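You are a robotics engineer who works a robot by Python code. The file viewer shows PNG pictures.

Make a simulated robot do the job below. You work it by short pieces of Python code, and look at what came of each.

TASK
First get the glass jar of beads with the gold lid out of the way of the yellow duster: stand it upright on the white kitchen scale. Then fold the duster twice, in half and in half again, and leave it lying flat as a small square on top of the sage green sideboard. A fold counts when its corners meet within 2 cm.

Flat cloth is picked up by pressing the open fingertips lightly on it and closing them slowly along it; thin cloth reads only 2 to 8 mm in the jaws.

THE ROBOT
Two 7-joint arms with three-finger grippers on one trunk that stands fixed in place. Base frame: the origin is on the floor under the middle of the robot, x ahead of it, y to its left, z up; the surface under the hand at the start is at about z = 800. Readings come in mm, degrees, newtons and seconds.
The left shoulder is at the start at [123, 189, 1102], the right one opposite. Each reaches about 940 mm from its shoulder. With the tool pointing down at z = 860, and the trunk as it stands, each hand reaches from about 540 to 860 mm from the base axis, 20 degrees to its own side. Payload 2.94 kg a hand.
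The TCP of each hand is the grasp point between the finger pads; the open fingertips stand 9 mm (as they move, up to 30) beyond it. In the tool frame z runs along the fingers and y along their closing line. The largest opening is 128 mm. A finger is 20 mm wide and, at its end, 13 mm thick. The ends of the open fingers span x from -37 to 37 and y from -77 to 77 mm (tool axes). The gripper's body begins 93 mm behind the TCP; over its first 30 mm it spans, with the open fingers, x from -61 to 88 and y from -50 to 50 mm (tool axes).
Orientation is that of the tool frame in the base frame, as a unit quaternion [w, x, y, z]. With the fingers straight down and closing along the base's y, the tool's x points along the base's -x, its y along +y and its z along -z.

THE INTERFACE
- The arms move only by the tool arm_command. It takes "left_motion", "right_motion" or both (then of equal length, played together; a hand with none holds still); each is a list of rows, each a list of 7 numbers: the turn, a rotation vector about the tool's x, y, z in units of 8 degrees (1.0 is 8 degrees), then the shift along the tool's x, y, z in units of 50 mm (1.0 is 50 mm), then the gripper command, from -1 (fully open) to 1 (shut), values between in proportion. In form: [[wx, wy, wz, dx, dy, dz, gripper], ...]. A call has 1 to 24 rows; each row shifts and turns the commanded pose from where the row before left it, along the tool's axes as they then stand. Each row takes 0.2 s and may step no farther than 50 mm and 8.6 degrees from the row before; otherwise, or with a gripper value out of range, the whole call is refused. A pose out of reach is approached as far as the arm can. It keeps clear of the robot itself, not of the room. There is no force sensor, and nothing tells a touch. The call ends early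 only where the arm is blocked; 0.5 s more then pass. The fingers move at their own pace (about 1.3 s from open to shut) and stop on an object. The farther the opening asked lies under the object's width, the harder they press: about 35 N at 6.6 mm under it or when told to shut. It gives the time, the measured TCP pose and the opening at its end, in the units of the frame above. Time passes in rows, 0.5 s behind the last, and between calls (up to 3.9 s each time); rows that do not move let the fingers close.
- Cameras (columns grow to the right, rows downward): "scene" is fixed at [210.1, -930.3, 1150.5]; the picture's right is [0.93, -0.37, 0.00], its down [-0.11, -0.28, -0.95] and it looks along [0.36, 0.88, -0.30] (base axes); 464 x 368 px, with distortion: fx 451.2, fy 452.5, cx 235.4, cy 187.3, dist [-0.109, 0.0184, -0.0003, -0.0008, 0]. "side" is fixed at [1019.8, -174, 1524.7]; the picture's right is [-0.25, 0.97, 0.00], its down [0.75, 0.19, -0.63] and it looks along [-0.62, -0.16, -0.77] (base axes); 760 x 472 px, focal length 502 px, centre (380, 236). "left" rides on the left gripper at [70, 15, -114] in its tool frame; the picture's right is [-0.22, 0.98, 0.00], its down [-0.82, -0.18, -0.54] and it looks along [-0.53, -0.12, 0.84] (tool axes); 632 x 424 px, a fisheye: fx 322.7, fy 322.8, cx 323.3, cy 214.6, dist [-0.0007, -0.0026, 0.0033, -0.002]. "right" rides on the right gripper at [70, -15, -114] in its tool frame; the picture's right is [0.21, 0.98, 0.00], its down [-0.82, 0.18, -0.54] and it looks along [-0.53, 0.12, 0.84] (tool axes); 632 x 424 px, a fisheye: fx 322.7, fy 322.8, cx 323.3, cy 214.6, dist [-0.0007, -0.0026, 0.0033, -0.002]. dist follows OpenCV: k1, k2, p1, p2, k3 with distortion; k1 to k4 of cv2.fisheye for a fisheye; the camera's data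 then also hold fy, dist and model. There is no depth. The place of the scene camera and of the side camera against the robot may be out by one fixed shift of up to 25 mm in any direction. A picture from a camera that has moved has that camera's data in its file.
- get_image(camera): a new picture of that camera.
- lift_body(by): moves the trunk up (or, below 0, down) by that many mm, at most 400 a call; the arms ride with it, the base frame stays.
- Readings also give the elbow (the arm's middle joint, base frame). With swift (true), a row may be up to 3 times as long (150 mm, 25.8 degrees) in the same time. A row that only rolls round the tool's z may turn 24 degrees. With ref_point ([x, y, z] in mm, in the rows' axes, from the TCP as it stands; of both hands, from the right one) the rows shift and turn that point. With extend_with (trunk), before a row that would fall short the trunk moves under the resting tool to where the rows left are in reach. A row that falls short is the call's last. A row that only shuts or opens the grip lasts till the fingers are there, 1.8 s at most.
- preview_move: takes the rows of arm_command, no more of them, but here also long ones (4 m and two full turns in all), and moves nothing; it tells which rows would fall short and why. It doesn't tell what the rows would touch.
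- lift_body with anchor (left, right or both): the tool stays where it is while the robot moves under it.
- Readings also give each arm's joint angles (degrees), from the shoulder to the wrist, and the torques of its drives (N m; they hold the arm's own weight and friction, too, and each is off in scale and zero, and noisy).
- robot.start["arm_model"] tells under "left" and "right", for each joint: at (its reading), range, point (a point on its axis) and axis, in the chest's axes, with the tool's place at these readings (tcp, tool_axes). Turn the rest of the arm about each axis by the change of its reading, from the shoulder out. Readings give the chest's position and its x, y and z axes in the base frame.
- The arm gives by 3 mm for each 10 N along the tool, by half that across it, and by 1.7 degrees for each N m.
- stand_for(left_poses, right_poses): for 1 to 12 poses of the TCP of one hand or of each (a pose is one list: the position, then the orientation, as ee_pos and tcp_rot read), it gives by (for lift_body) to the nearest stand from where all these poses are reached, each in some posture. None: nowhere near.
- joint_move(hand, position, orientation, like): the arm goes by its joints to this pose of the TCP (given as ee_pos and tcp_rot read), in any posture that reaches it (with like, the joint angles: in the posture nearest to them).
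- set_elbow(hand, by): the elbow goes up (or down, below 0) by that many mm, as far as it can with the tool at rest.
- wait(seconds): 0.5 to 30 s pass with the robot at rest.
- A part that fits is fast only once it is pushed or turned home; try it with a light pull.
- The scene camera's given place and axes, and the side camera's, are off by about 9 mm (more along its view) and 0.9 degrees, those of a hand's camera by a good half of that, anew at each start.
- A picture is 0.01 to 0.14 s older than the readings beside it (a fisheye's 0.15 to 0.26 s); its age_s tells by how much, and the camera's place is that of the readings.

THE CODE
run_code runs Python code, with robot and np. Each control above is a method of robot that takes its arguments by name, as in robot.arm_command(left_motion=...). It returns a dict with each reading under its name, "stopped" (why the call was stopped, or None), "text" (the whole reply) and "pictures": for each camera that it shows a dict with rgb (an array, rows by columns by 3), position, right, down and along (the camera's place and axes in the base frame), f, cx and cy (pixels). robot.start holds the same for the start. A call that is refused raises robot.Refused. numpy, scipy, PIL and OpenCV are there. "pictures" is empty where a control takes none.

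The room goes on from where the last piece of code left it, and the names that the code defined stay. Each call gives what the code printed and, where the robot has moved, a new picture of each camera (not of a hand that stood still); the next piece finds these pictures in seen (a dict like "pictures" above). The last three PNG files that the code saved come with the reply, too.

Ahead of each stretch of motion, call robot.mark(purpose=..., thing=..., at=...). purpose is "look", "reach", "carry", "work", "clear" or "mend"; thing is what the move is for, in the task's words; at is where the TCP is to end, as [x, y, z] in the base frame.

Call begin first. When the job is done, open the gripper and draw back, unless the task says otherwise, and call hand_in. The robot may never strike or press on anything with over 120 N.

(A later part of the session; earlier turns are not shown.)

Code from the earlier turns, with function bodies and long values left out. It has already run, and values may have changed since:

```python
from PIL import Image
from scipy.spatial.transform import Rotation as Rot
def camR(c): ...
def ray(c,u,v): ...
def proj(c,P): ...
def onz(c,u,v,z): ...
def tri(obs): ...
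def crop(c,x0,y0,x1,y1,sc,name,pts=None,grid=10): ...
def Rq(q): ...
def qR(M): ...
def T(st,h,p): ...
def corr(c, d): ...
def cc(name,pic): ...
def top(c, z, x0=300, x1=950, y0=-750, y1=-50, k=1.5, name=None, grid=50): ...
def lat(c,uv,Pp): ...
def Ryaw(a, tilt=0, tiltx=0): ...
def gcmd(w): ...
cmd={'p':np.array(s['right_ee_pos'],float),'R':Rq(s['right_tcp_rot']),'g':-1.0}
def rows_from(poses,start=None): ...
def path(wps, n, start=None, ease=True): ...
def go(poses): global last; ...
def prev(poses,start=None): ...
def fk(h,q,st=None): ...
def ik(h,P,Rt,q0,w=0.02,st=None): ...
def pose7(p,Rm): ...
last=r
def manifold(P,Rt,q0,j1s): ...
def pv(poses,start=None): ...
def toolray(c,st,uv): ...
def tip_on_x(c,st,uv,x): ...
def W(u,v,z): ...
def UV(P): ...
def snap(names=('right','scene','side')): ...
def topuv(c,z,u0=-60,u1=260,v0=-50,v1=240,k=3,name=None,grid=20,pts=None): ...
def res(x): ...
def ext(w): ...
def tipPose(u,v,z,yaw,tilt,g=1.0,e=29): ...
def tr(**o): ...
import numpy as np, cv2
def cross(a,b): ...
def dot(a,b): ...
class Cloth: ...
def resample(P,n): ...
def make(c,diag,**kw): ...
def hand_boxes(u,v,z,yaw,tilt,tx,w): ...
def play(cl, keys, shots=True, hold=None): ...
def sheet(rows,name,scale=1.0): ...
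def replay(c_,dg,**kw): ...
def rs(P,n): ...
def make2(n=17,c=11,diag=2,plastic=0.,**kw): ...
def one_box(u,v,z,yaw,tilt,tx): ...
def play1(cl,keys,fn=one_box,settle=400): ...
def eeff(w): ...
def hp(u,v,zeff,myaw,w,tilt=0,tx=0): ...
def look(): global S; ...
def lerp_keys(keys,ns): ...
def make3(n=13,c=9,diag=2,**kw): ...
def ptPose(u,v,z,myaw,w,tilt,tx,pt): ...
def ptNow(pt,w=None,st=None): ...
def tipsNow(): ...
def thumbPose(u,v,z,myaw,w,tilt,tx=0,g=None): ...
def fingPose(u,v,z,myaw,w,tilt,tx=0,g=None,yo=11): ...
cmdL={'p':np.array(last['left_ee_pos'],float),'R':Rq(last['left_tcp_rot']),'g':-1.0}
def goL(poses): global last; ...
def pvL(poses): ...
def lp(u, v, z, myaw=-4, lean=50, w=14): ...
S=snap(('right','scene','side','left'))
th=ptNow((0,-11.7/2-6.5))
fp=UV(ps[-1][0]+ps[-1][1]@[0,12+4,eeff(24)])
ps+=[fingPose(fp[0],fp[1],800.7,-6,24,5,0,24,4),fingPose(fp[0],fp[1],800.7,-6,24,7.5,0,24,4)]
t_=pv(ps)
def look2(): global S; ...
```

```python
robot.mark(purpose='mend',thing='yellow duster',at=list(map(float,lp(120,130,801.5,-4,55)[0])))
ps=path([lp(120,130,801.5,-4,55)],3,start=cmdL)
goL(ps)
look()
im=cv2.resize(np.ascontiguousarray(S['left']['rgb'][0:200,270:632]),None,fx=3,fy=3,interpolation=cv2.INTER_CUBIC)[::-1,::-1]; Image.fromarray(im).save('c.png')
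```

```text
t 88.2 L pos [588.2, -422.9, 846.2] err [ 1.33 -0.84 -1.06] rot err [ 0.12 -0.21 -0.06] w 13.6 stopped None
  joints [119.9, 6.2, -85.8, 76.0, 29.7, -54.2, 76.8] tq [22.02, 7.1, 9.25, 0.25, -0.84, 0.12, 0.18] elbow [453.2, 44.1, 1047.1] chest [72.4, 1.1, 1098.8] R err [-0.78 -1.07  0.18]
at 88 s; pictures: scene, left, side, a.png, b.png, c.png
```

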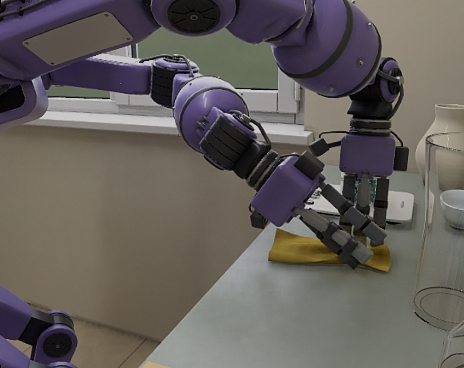

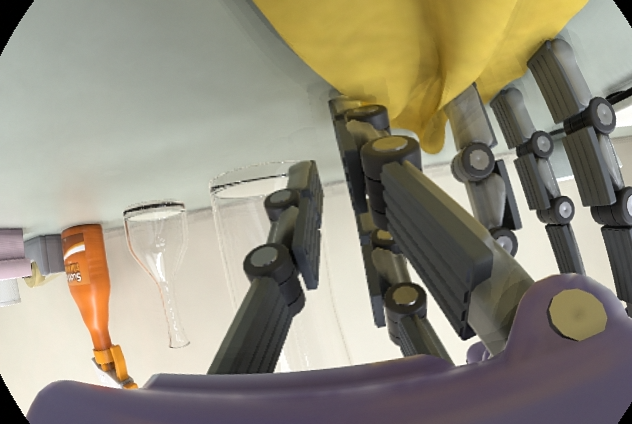

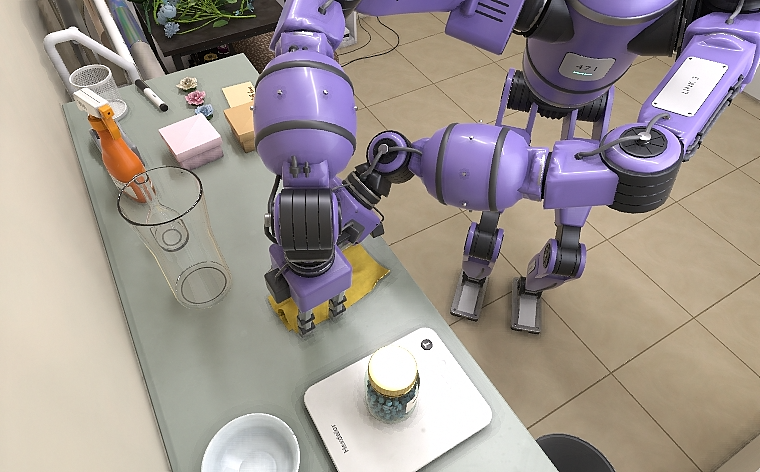

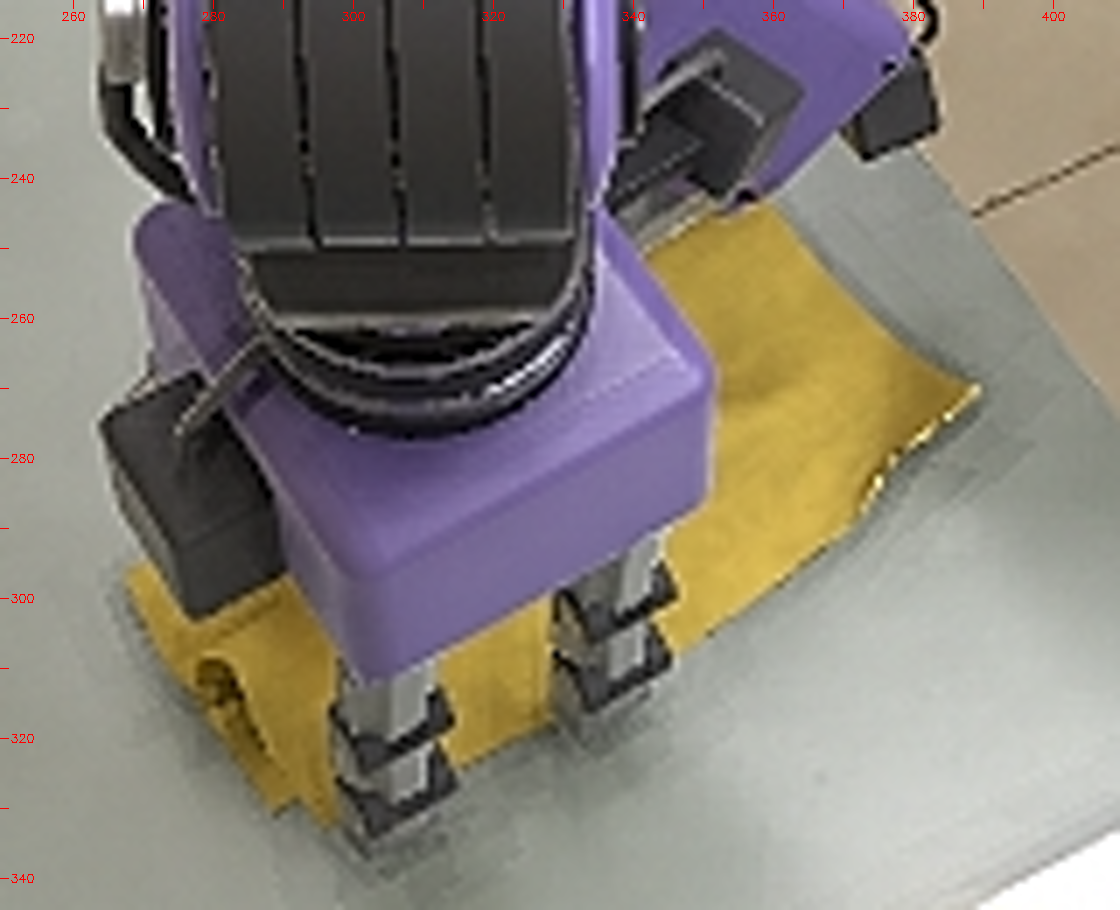

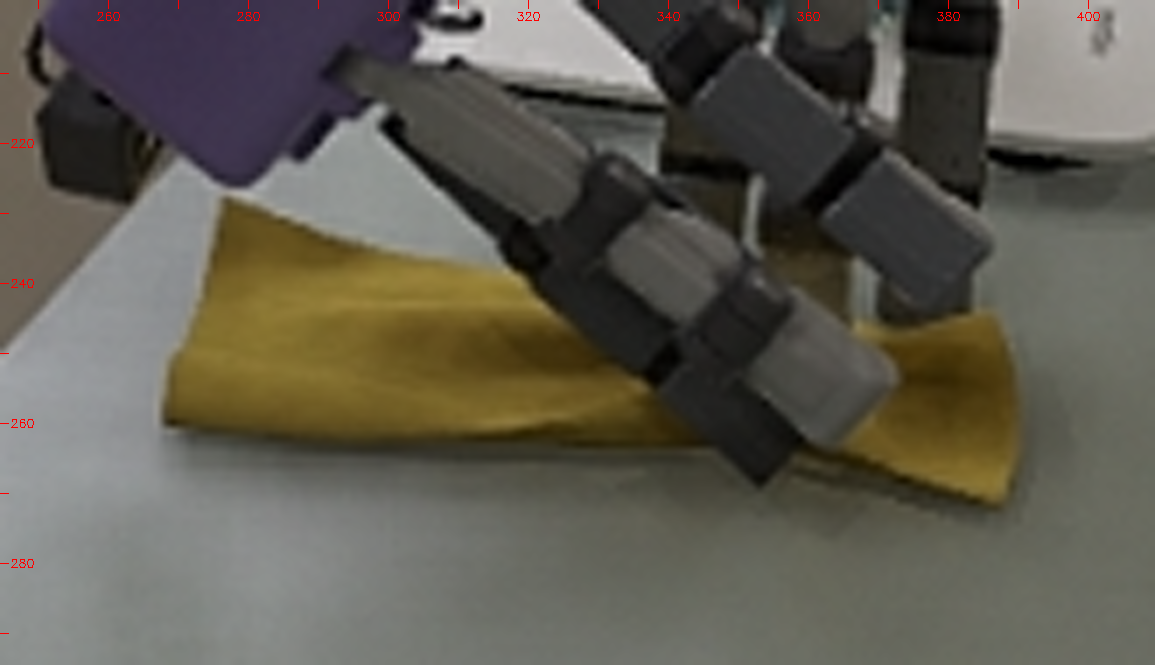

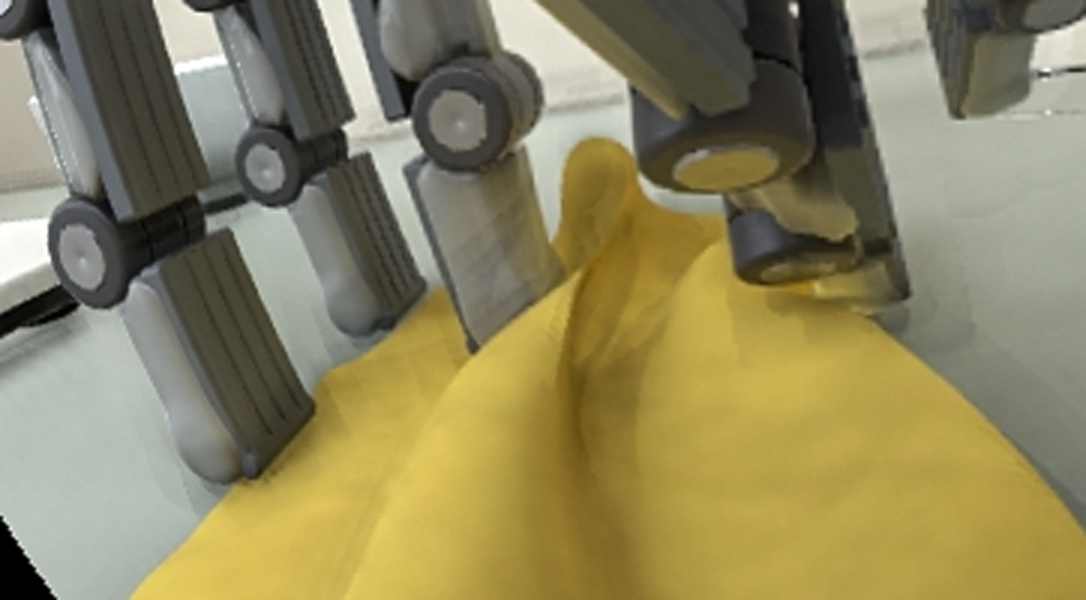

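```python
crop(S['side'],260,285,305,340,18,'a.png',grid=5)
crop(S['right'],150,130,360,270,5,'b.png')
crop(S['left'],360,60,500,170,8,'c.png')
print('C',UV(onz(S['side'],289.5,331,801)),'D',UV(onz(S['side'],297,333,802)),'foldfar',UV(onz(S['side'],267,296.5,803)))
print(tr(side=(267,296.5),scene=(388,271.5)))
print(tr(side=(279.5,308.5),scene=(386.5,244.5)),tr(side=(279.5,308.5),left=(433,153)))
print(tr(side=(389.5,270),scene=(276.5,227.5)))
print(tr(side=(359,243),scene=(268,259)))
```

```text
C [186.82 172.7  801.  ] D [196.12 163.83 802.  ] foldfar [111.72 181.68 803.  ]
(array([112.32, 181.75, 803.88]), [0.0, 0.0])
(array([157.18, 172.78, 825.97]), [1.1, 1.1]) (array([157.32, 173.72, 825.32]), [0.4, 0.4])
(array([169.86, -14.22, 819.54]), [0.3, 0.3])
(array([ 84.16,   1.37, 803.75]), [2.2, 2.2])
at 88 s; pictures: a.png, b.png, c.png
```

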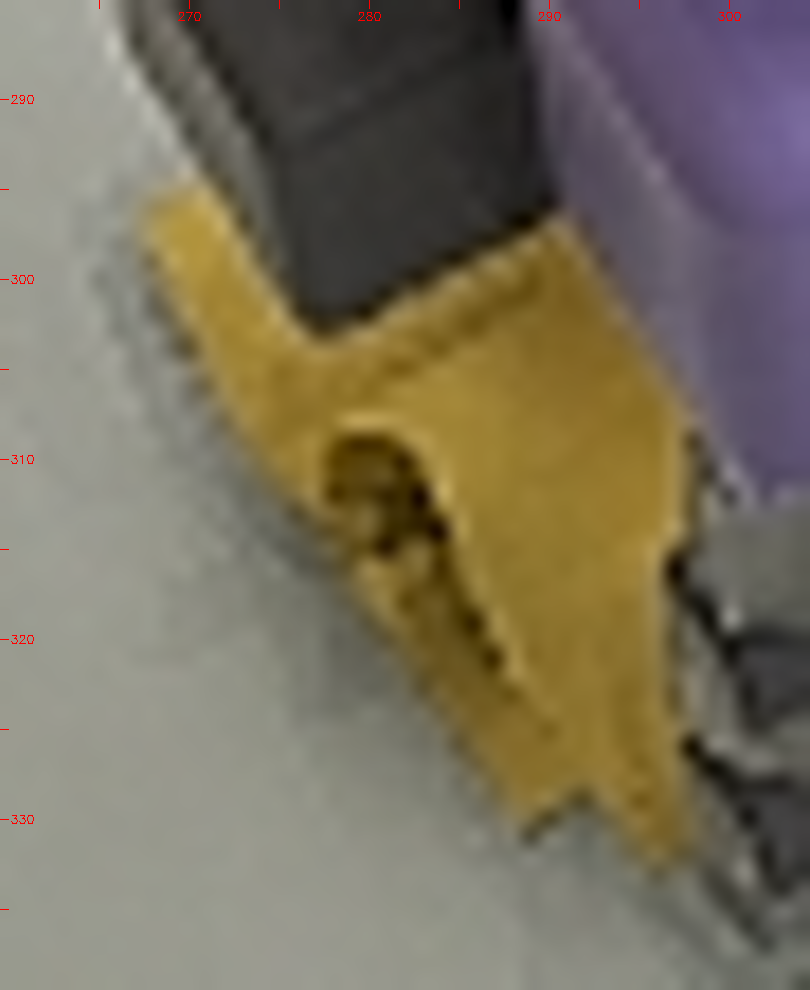

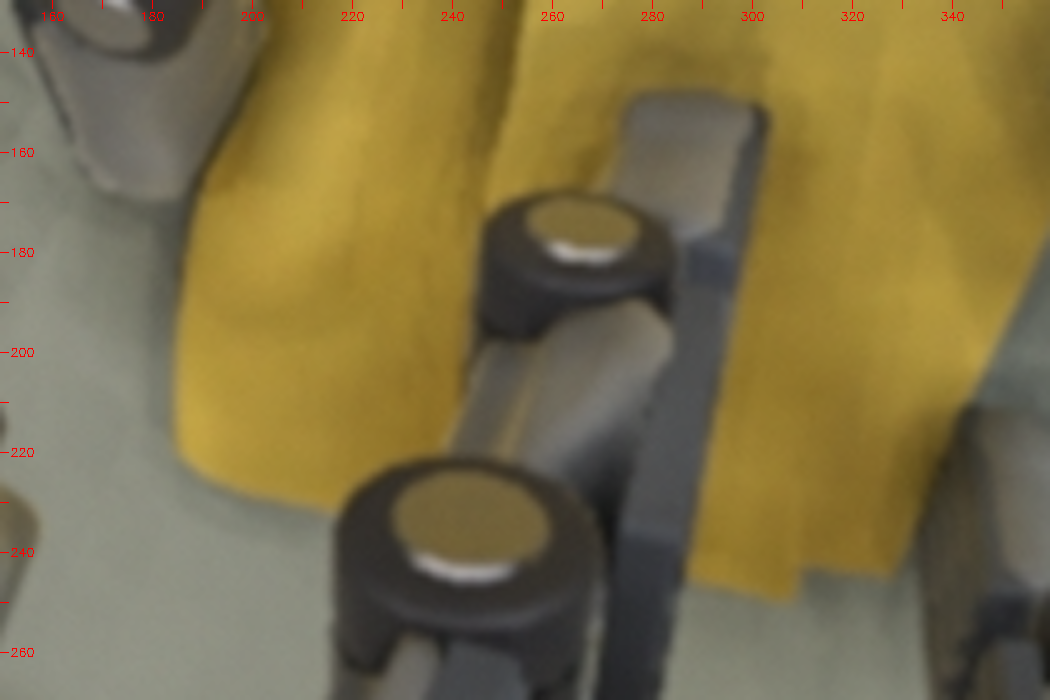

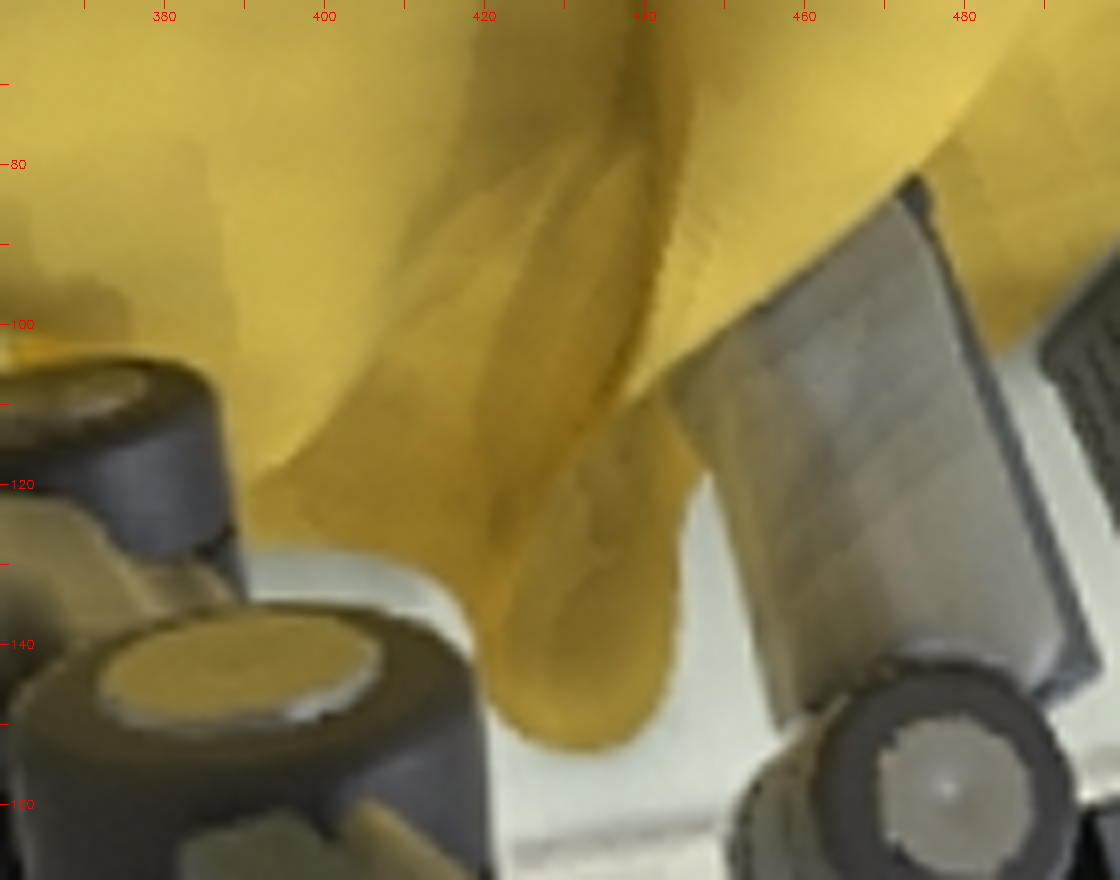

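```python
th=UV(cmd['p']+cmd['R']@np.array([0,-18.5,eeff(24)])); print(th)
tu,tv=th[0],th[1]
keys=[(802.6,3,24,24),(802.3,-4,24,20),(802.3,-6,20,10),(802.3,-6,12,10),(802.3,-6,10,10),(802.0,1,10,10),(804.0,7,10,10)]
ps=[thumbPose(tu,tv,z,-6,w,t,0,g) for z,t,w,g in keys]
for p in ps: print(UV(p[0]),p[2])
print(UV(ps[-1][0]+ps[-1][1]@np.array([0,9,eeff(10)])))
pv(ps)
```

```text
[162.27 129.47 805.2 ]
[182.15 127.38 830.47] 0.625
[178.62 127.75 832.4 ] 0.6875
[175.61 128.07 832.59] 0.84375
[171.7  128.48 831.68] 0.84375
[170.73 128.58 831.41] 0.84375
[174.19 128.22 829.86] 0.84375
[177.03 127.92 830.45] 0.84375
[182.51 127.34 801.5 ]
at 88 s; pictures: scene, side
```

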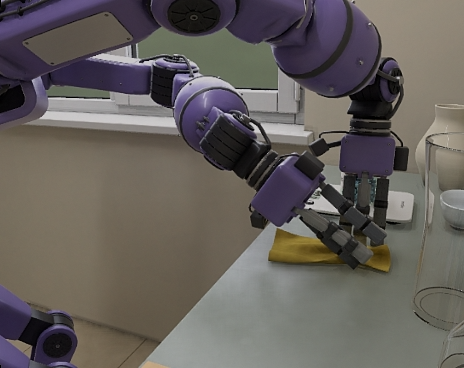

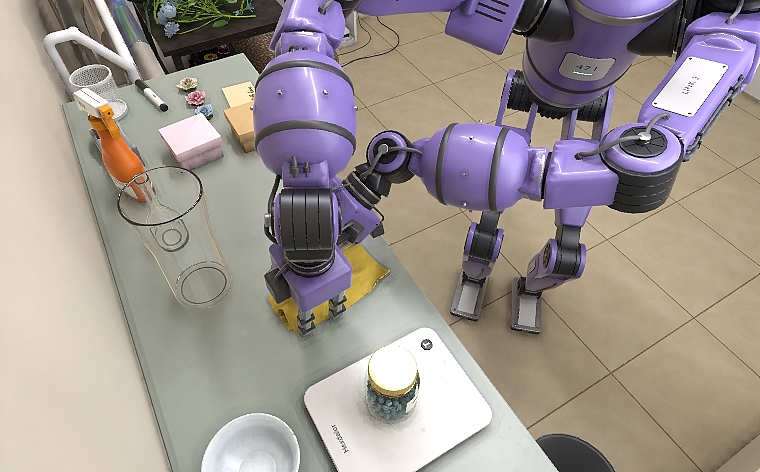

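```python
def goB(pr,pl):
    global last
    n=max(len(pr),len(pl)); pr=list(pr)+[pr[-1]]*(n-len(pr)); pl=list(pl)+[pl[-1]]*(n-len(pl))
    for i in range(0,n,24):
        a=pr[i:i+24]; b=pl[i:i+24]
        r=robot.arm_command(right_motion=rows_from(a),left_motion=rows_from(b,cmdL)); last=r
        cmd.update(p=np.array(a[-1][0],float),R=a[-1][1],g=a[-1][2]); cmdL.update(p=np.array(b[-1][0],float),R=b[-1][1],g=b[-1][2])
        print('t',r['t'],'R err',np.array(r['right_ee_pos'])-cmd['p'],Rot.from_matrix(cmd['R'].T@Rq(r['right_tcp_rot'])).as_rotvec(degrees=True),'w',r['right_width'],'| L err',np.array(r['left_ee_pos'])-cmdL['p'],'w',r['left_width'],'stopped',r['stopped'])
        print('  jR',r['right_joint angles'],'jL',r['left_joint angles'])
        if r['stopped']: print(r['text']); break
    return r
keys=[(802.6,3,24,24),(802.3,1.5,24,24),(802.3,-3,24,20),(802.3,-6,20,10),(802.3,-6,12,10),(802.3,-6,10,10),(802.0,1,10,10),(804.0,7,10,10)]
ps=[thumbPose(tu,tv,z,-6,w,t,0,g) for z,t,w,g in keys]
pl=[lp(120,130,801.5,-4,55),lp(104,129,804,-4,55),lp(82,127,808,-4,55),lp(68,126,810,-4,55)]
robot.mark(purpose='mend',thing='yellow duster',at=list(map(float,ps[-1][0])))
goB(ps,pl)
def look3():
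    global S
    S=snap(('right','scene','side','left'))
    crop(S['side'],250,225,410,345,7,'a.png'); crop(S['scene'],255,210,410,290,7,'b.png')
    im=cv2.resize(np.ascontiguousarray(S['left']['rgb'][0:220,300:632]),None,fx=3,fy=3,interpolation=cv2.INTER_CUBIC)[::-1,::-1]; Image.fromarray(im).save('c.png')
look3()
```

```text
t 90.2 R err [-0.01  0.52 -0.35] [ 0.11  0.03 -0.06] w 10.0 | L err [-0.51 -0.3  -1.66] w 13.6 stopped None
  jR [-43.5, 142.9, 56.2, 72.9, 115.5, -71.7, 60.3] jL [122.0, 0.8, -85.5, 75.1, 29.8, -58.4, 79.3]
at 90 s; pictures: scene, right, left, side, a.png, b.png, c.png
```

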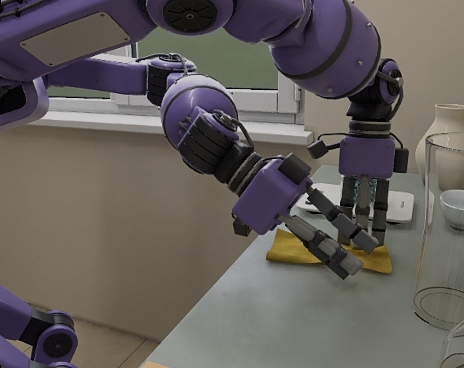

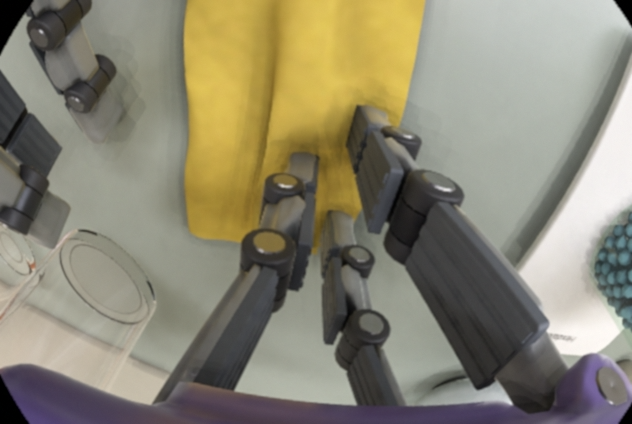

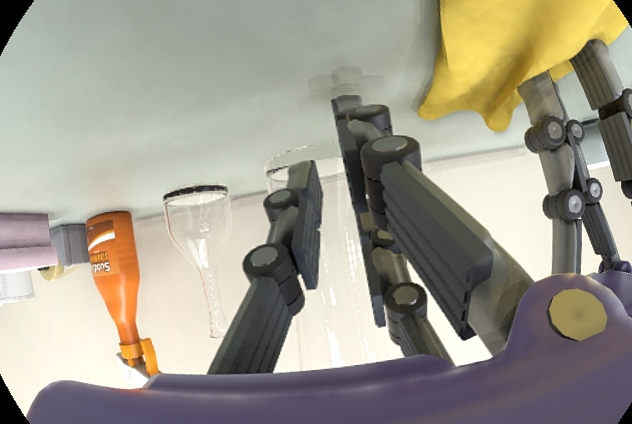

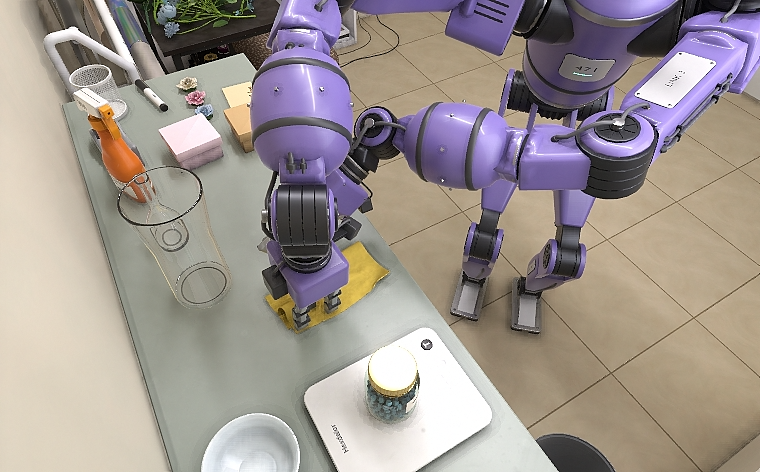

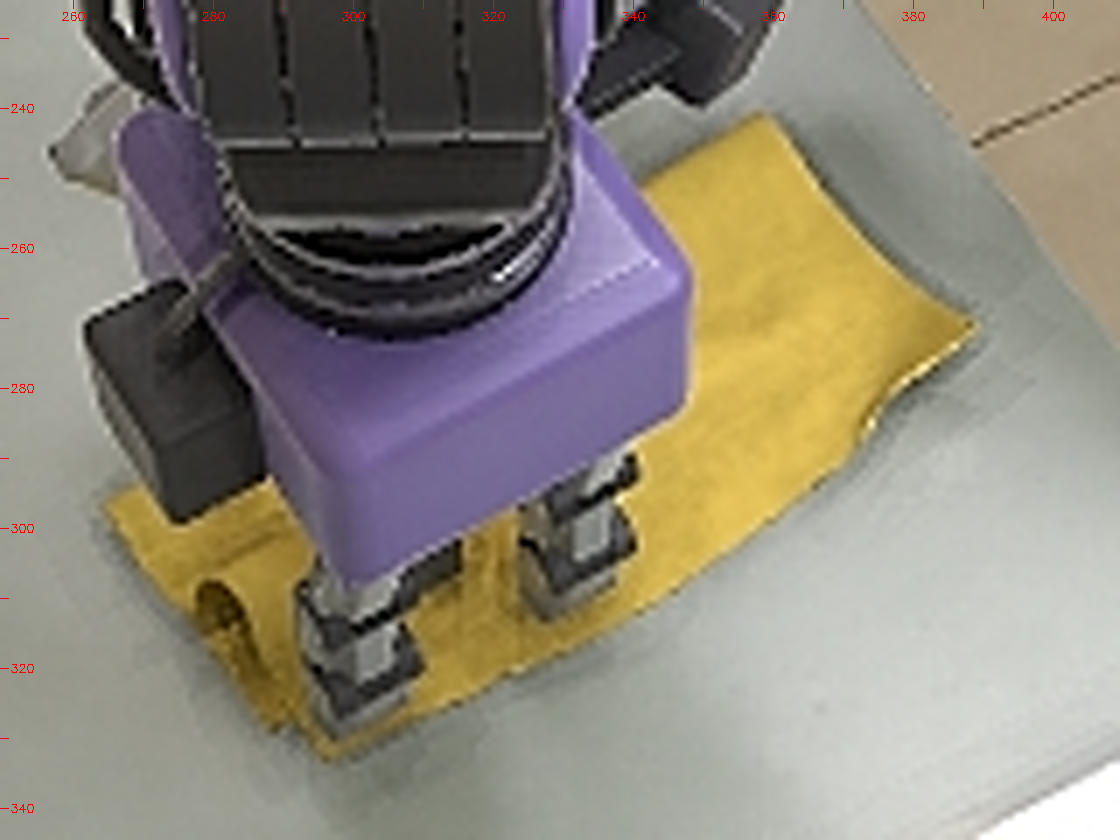

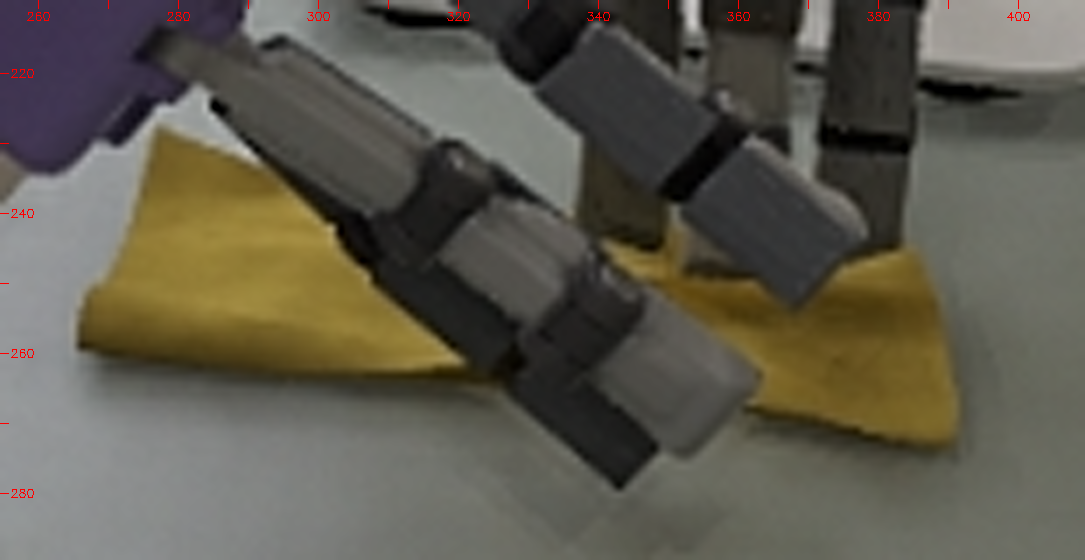

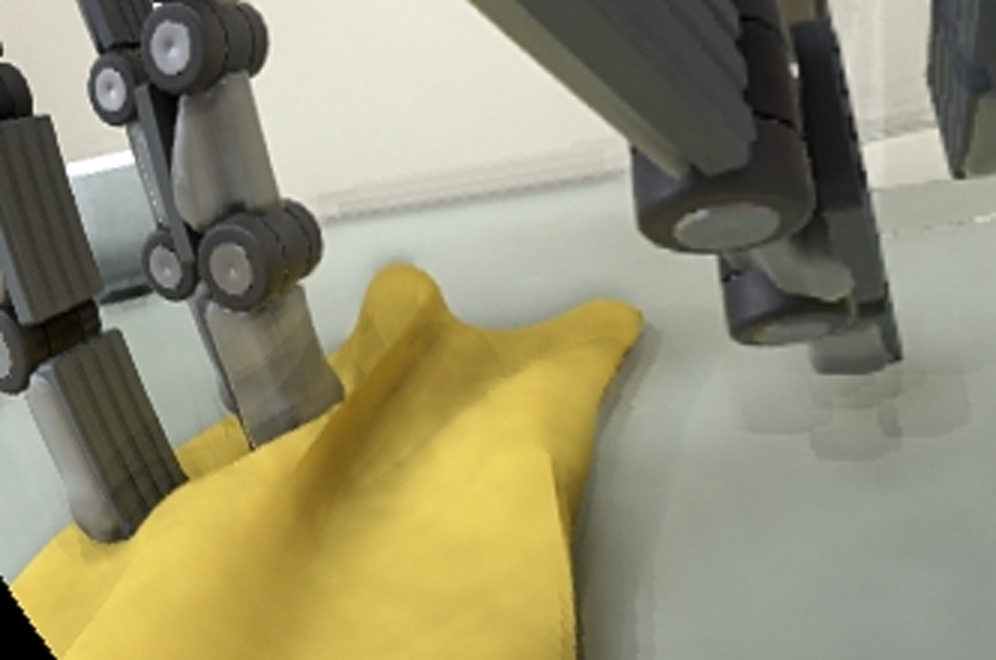

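```python
def fo(w,g,zt=804.3,zf=801.3,u=182.5,v=127.3,my=-6):
    t=np.degrees(np.arcsin((zt-zf)/(w+10.5)))
    return fingPose(u,v,zf,my,w,t,0,g,4)
ps=[fo(10,15),fo(14,20),fo(19,25),fo(24,29),fo(29,29)]
robot.mark(purpose='mend',thing='yellow duster',at=list(map(float,ps[-1][0])))
go(ps); look3()
```

```text
t 91.6 pos [635.4, -377.3, 832.3] err [0.47 0.3  0.7 ] rot err [ 0.03 -0.05  0.11] w 28.7 stopped None
  joints [-42.8, 139.5, 56.3, 75.7, 115.1, -69.5, 59.9] tq [16.03, -1.61, 7.87, -3.15, -0.13, -0.23, -0.07] elbow [339.6, -432.7, 1194.8] chest [73.5, 0.7, 1095.9]
at 92 s; pictures: scene, right, side, a.png, b.png, c.png
```

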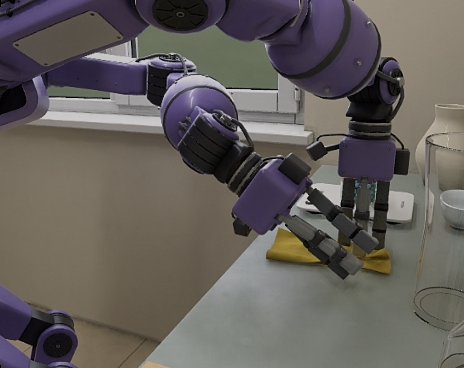

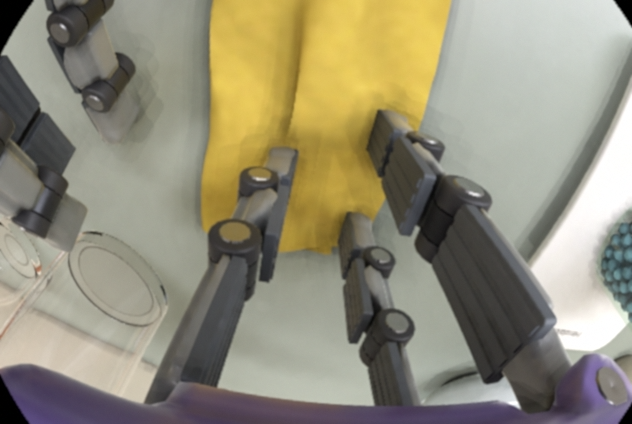

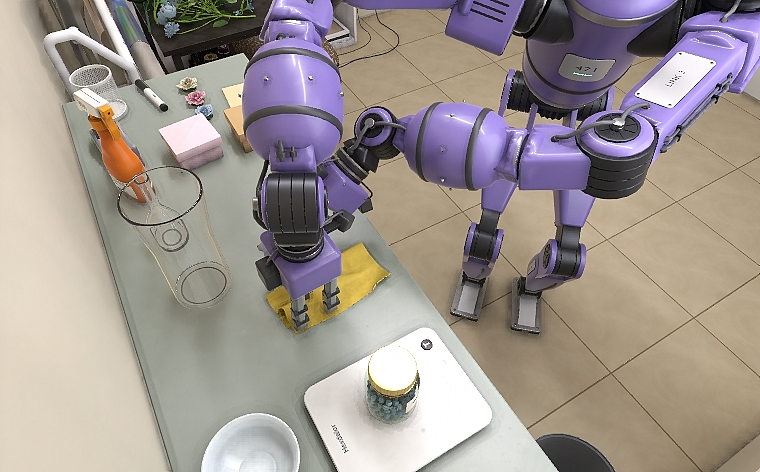

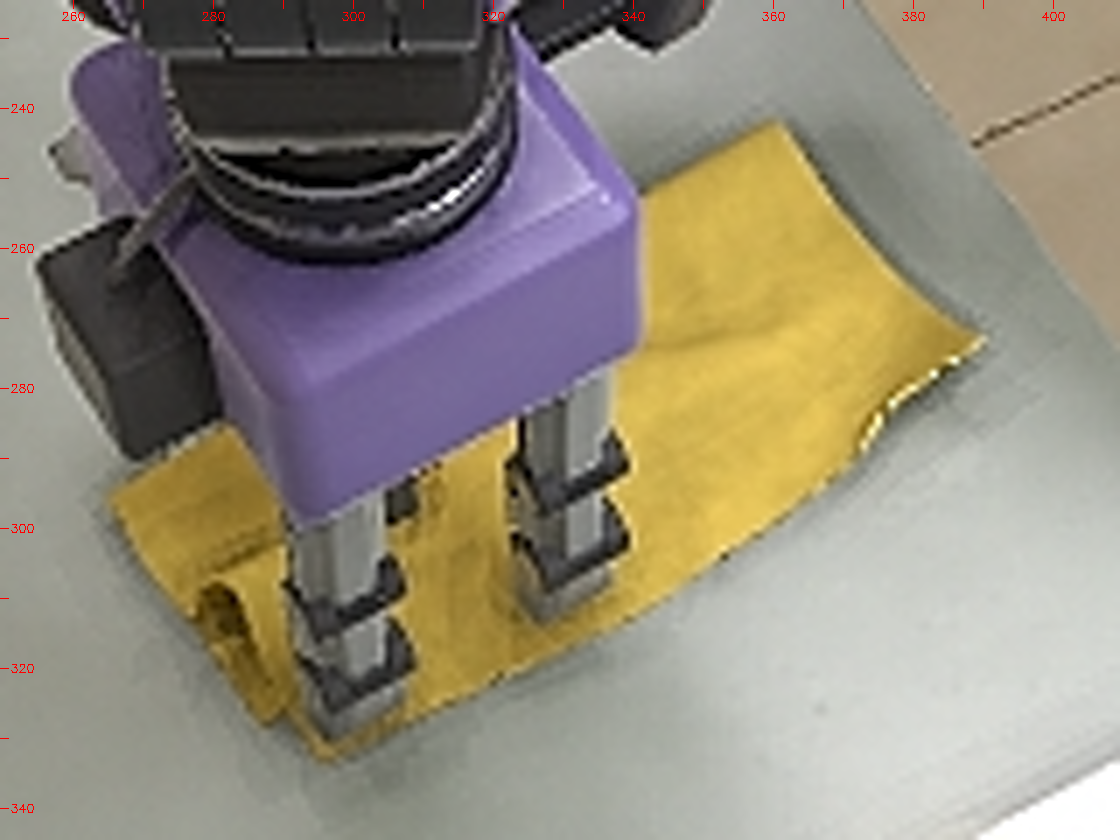

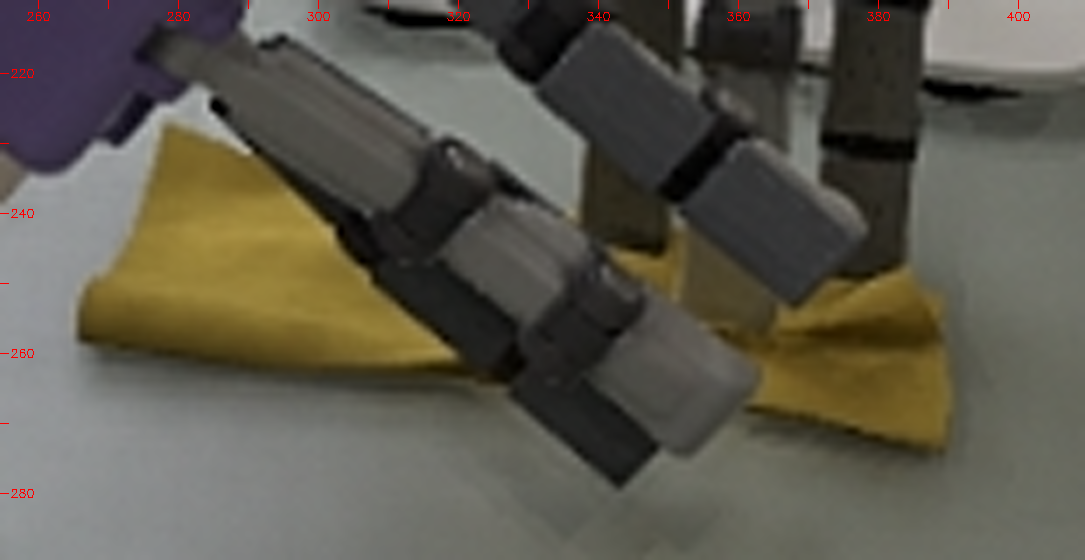

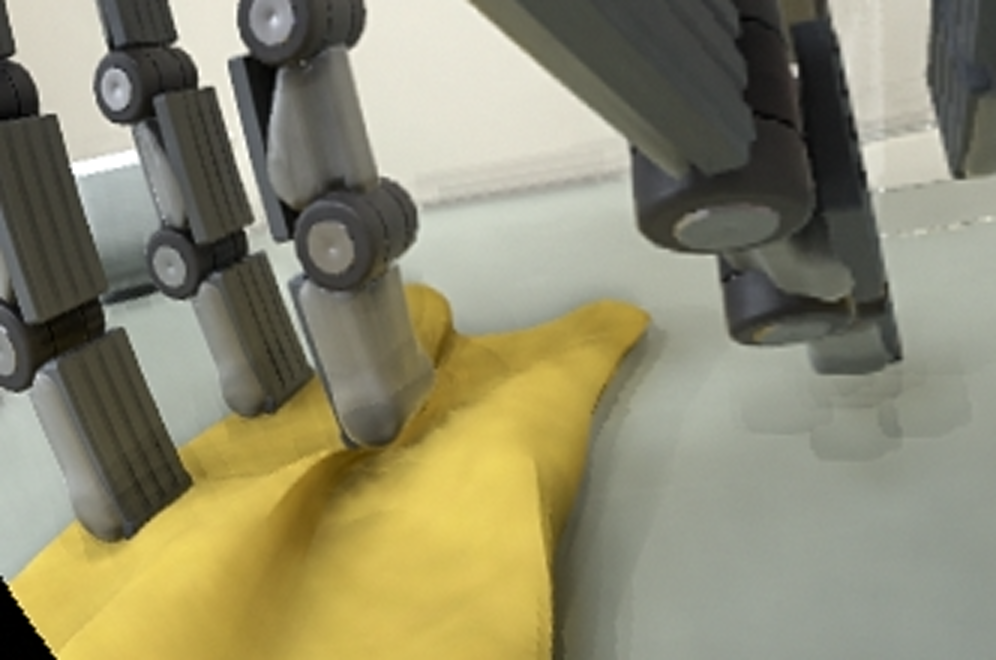

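```python
ps=[fo(29,35),fo(34,41),fo(40,46,zt=803.8),fo(45,50,zt=802.6),fo(50,54,zt=802.3),fo(54,54,zt=802.3)]
robot.mark(purpose='mend',thing='yellow duster',at=list(map(float,ps[-1][0])))
go(ps); look3()
```

```text
t 93.7 pos [624.9, -387.9, 831.7] err [-0.64  0.5   1.86] rot err [-0.23  0.12 -0.04] w 54.0 stopped None
  joints [-42.5, 135.0, 56.5, 79.4, 114.9, -66.3, 58.9] tq [14.33, -0.7, 7.85, -2.74, -0.12, -0.26, -0.08] elbow [318.9, -455.1, 1196.1] chest [73.3, 0.6, 1095.9]
at 94 s; pictures: scene, right, side, a.png, b.png, c.png
```

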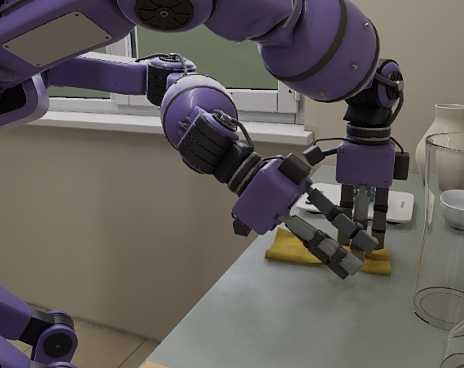

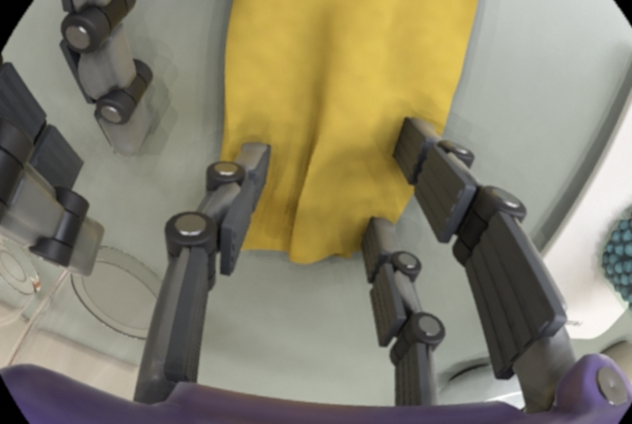

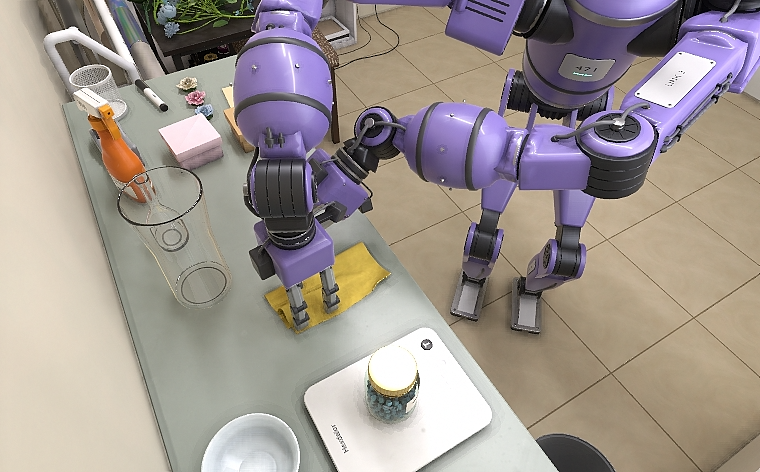

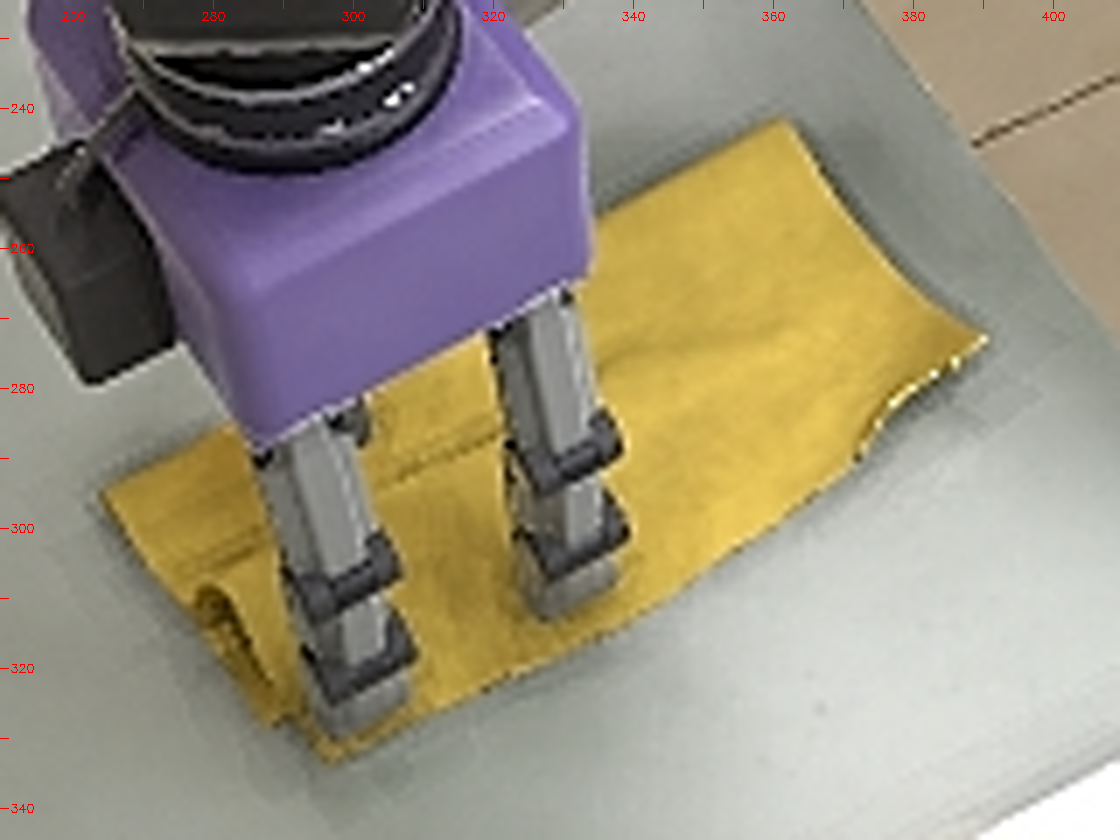

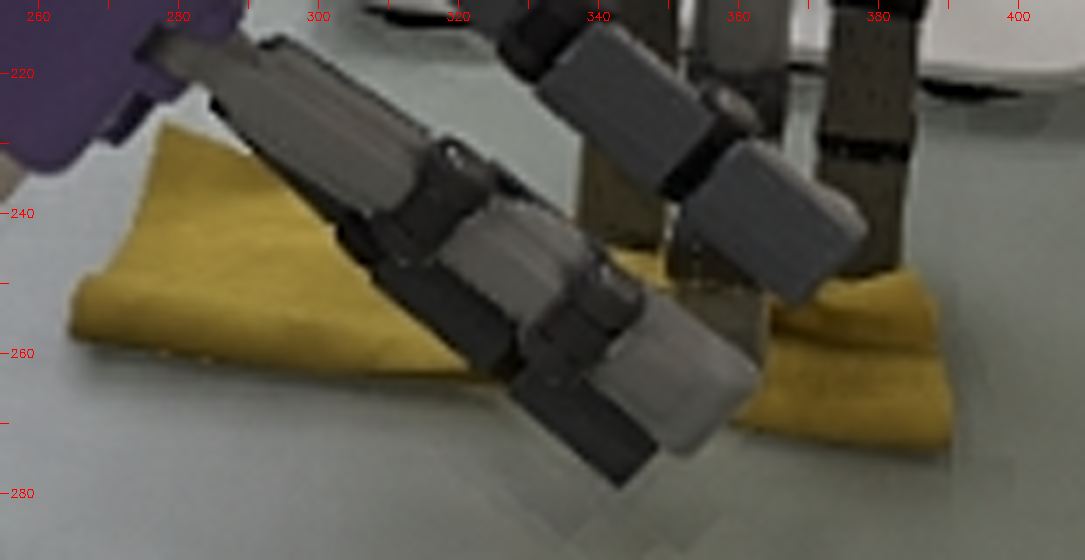

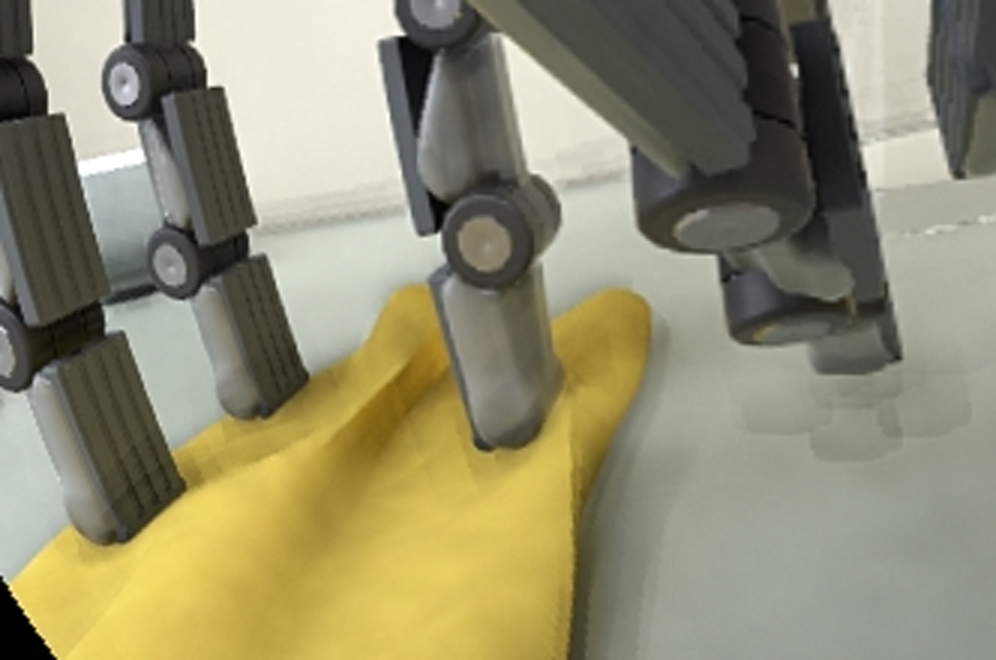

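```python
crop(S['side'],258,283,305,340,18,'a.png',grid=5)
crop(S['right'],190,40,470,280,4,'b.png')
crop(S['left'],400,20,560,140,7,'c.png')
tipsNow()
```

```text
thumb [118.34 133.19 804.02]
f+x [182.13  99.29 803.31]
f-x [187.8  152.99 803.2 ]
at 94 s; pictures: a.png, b.png, c.png
```

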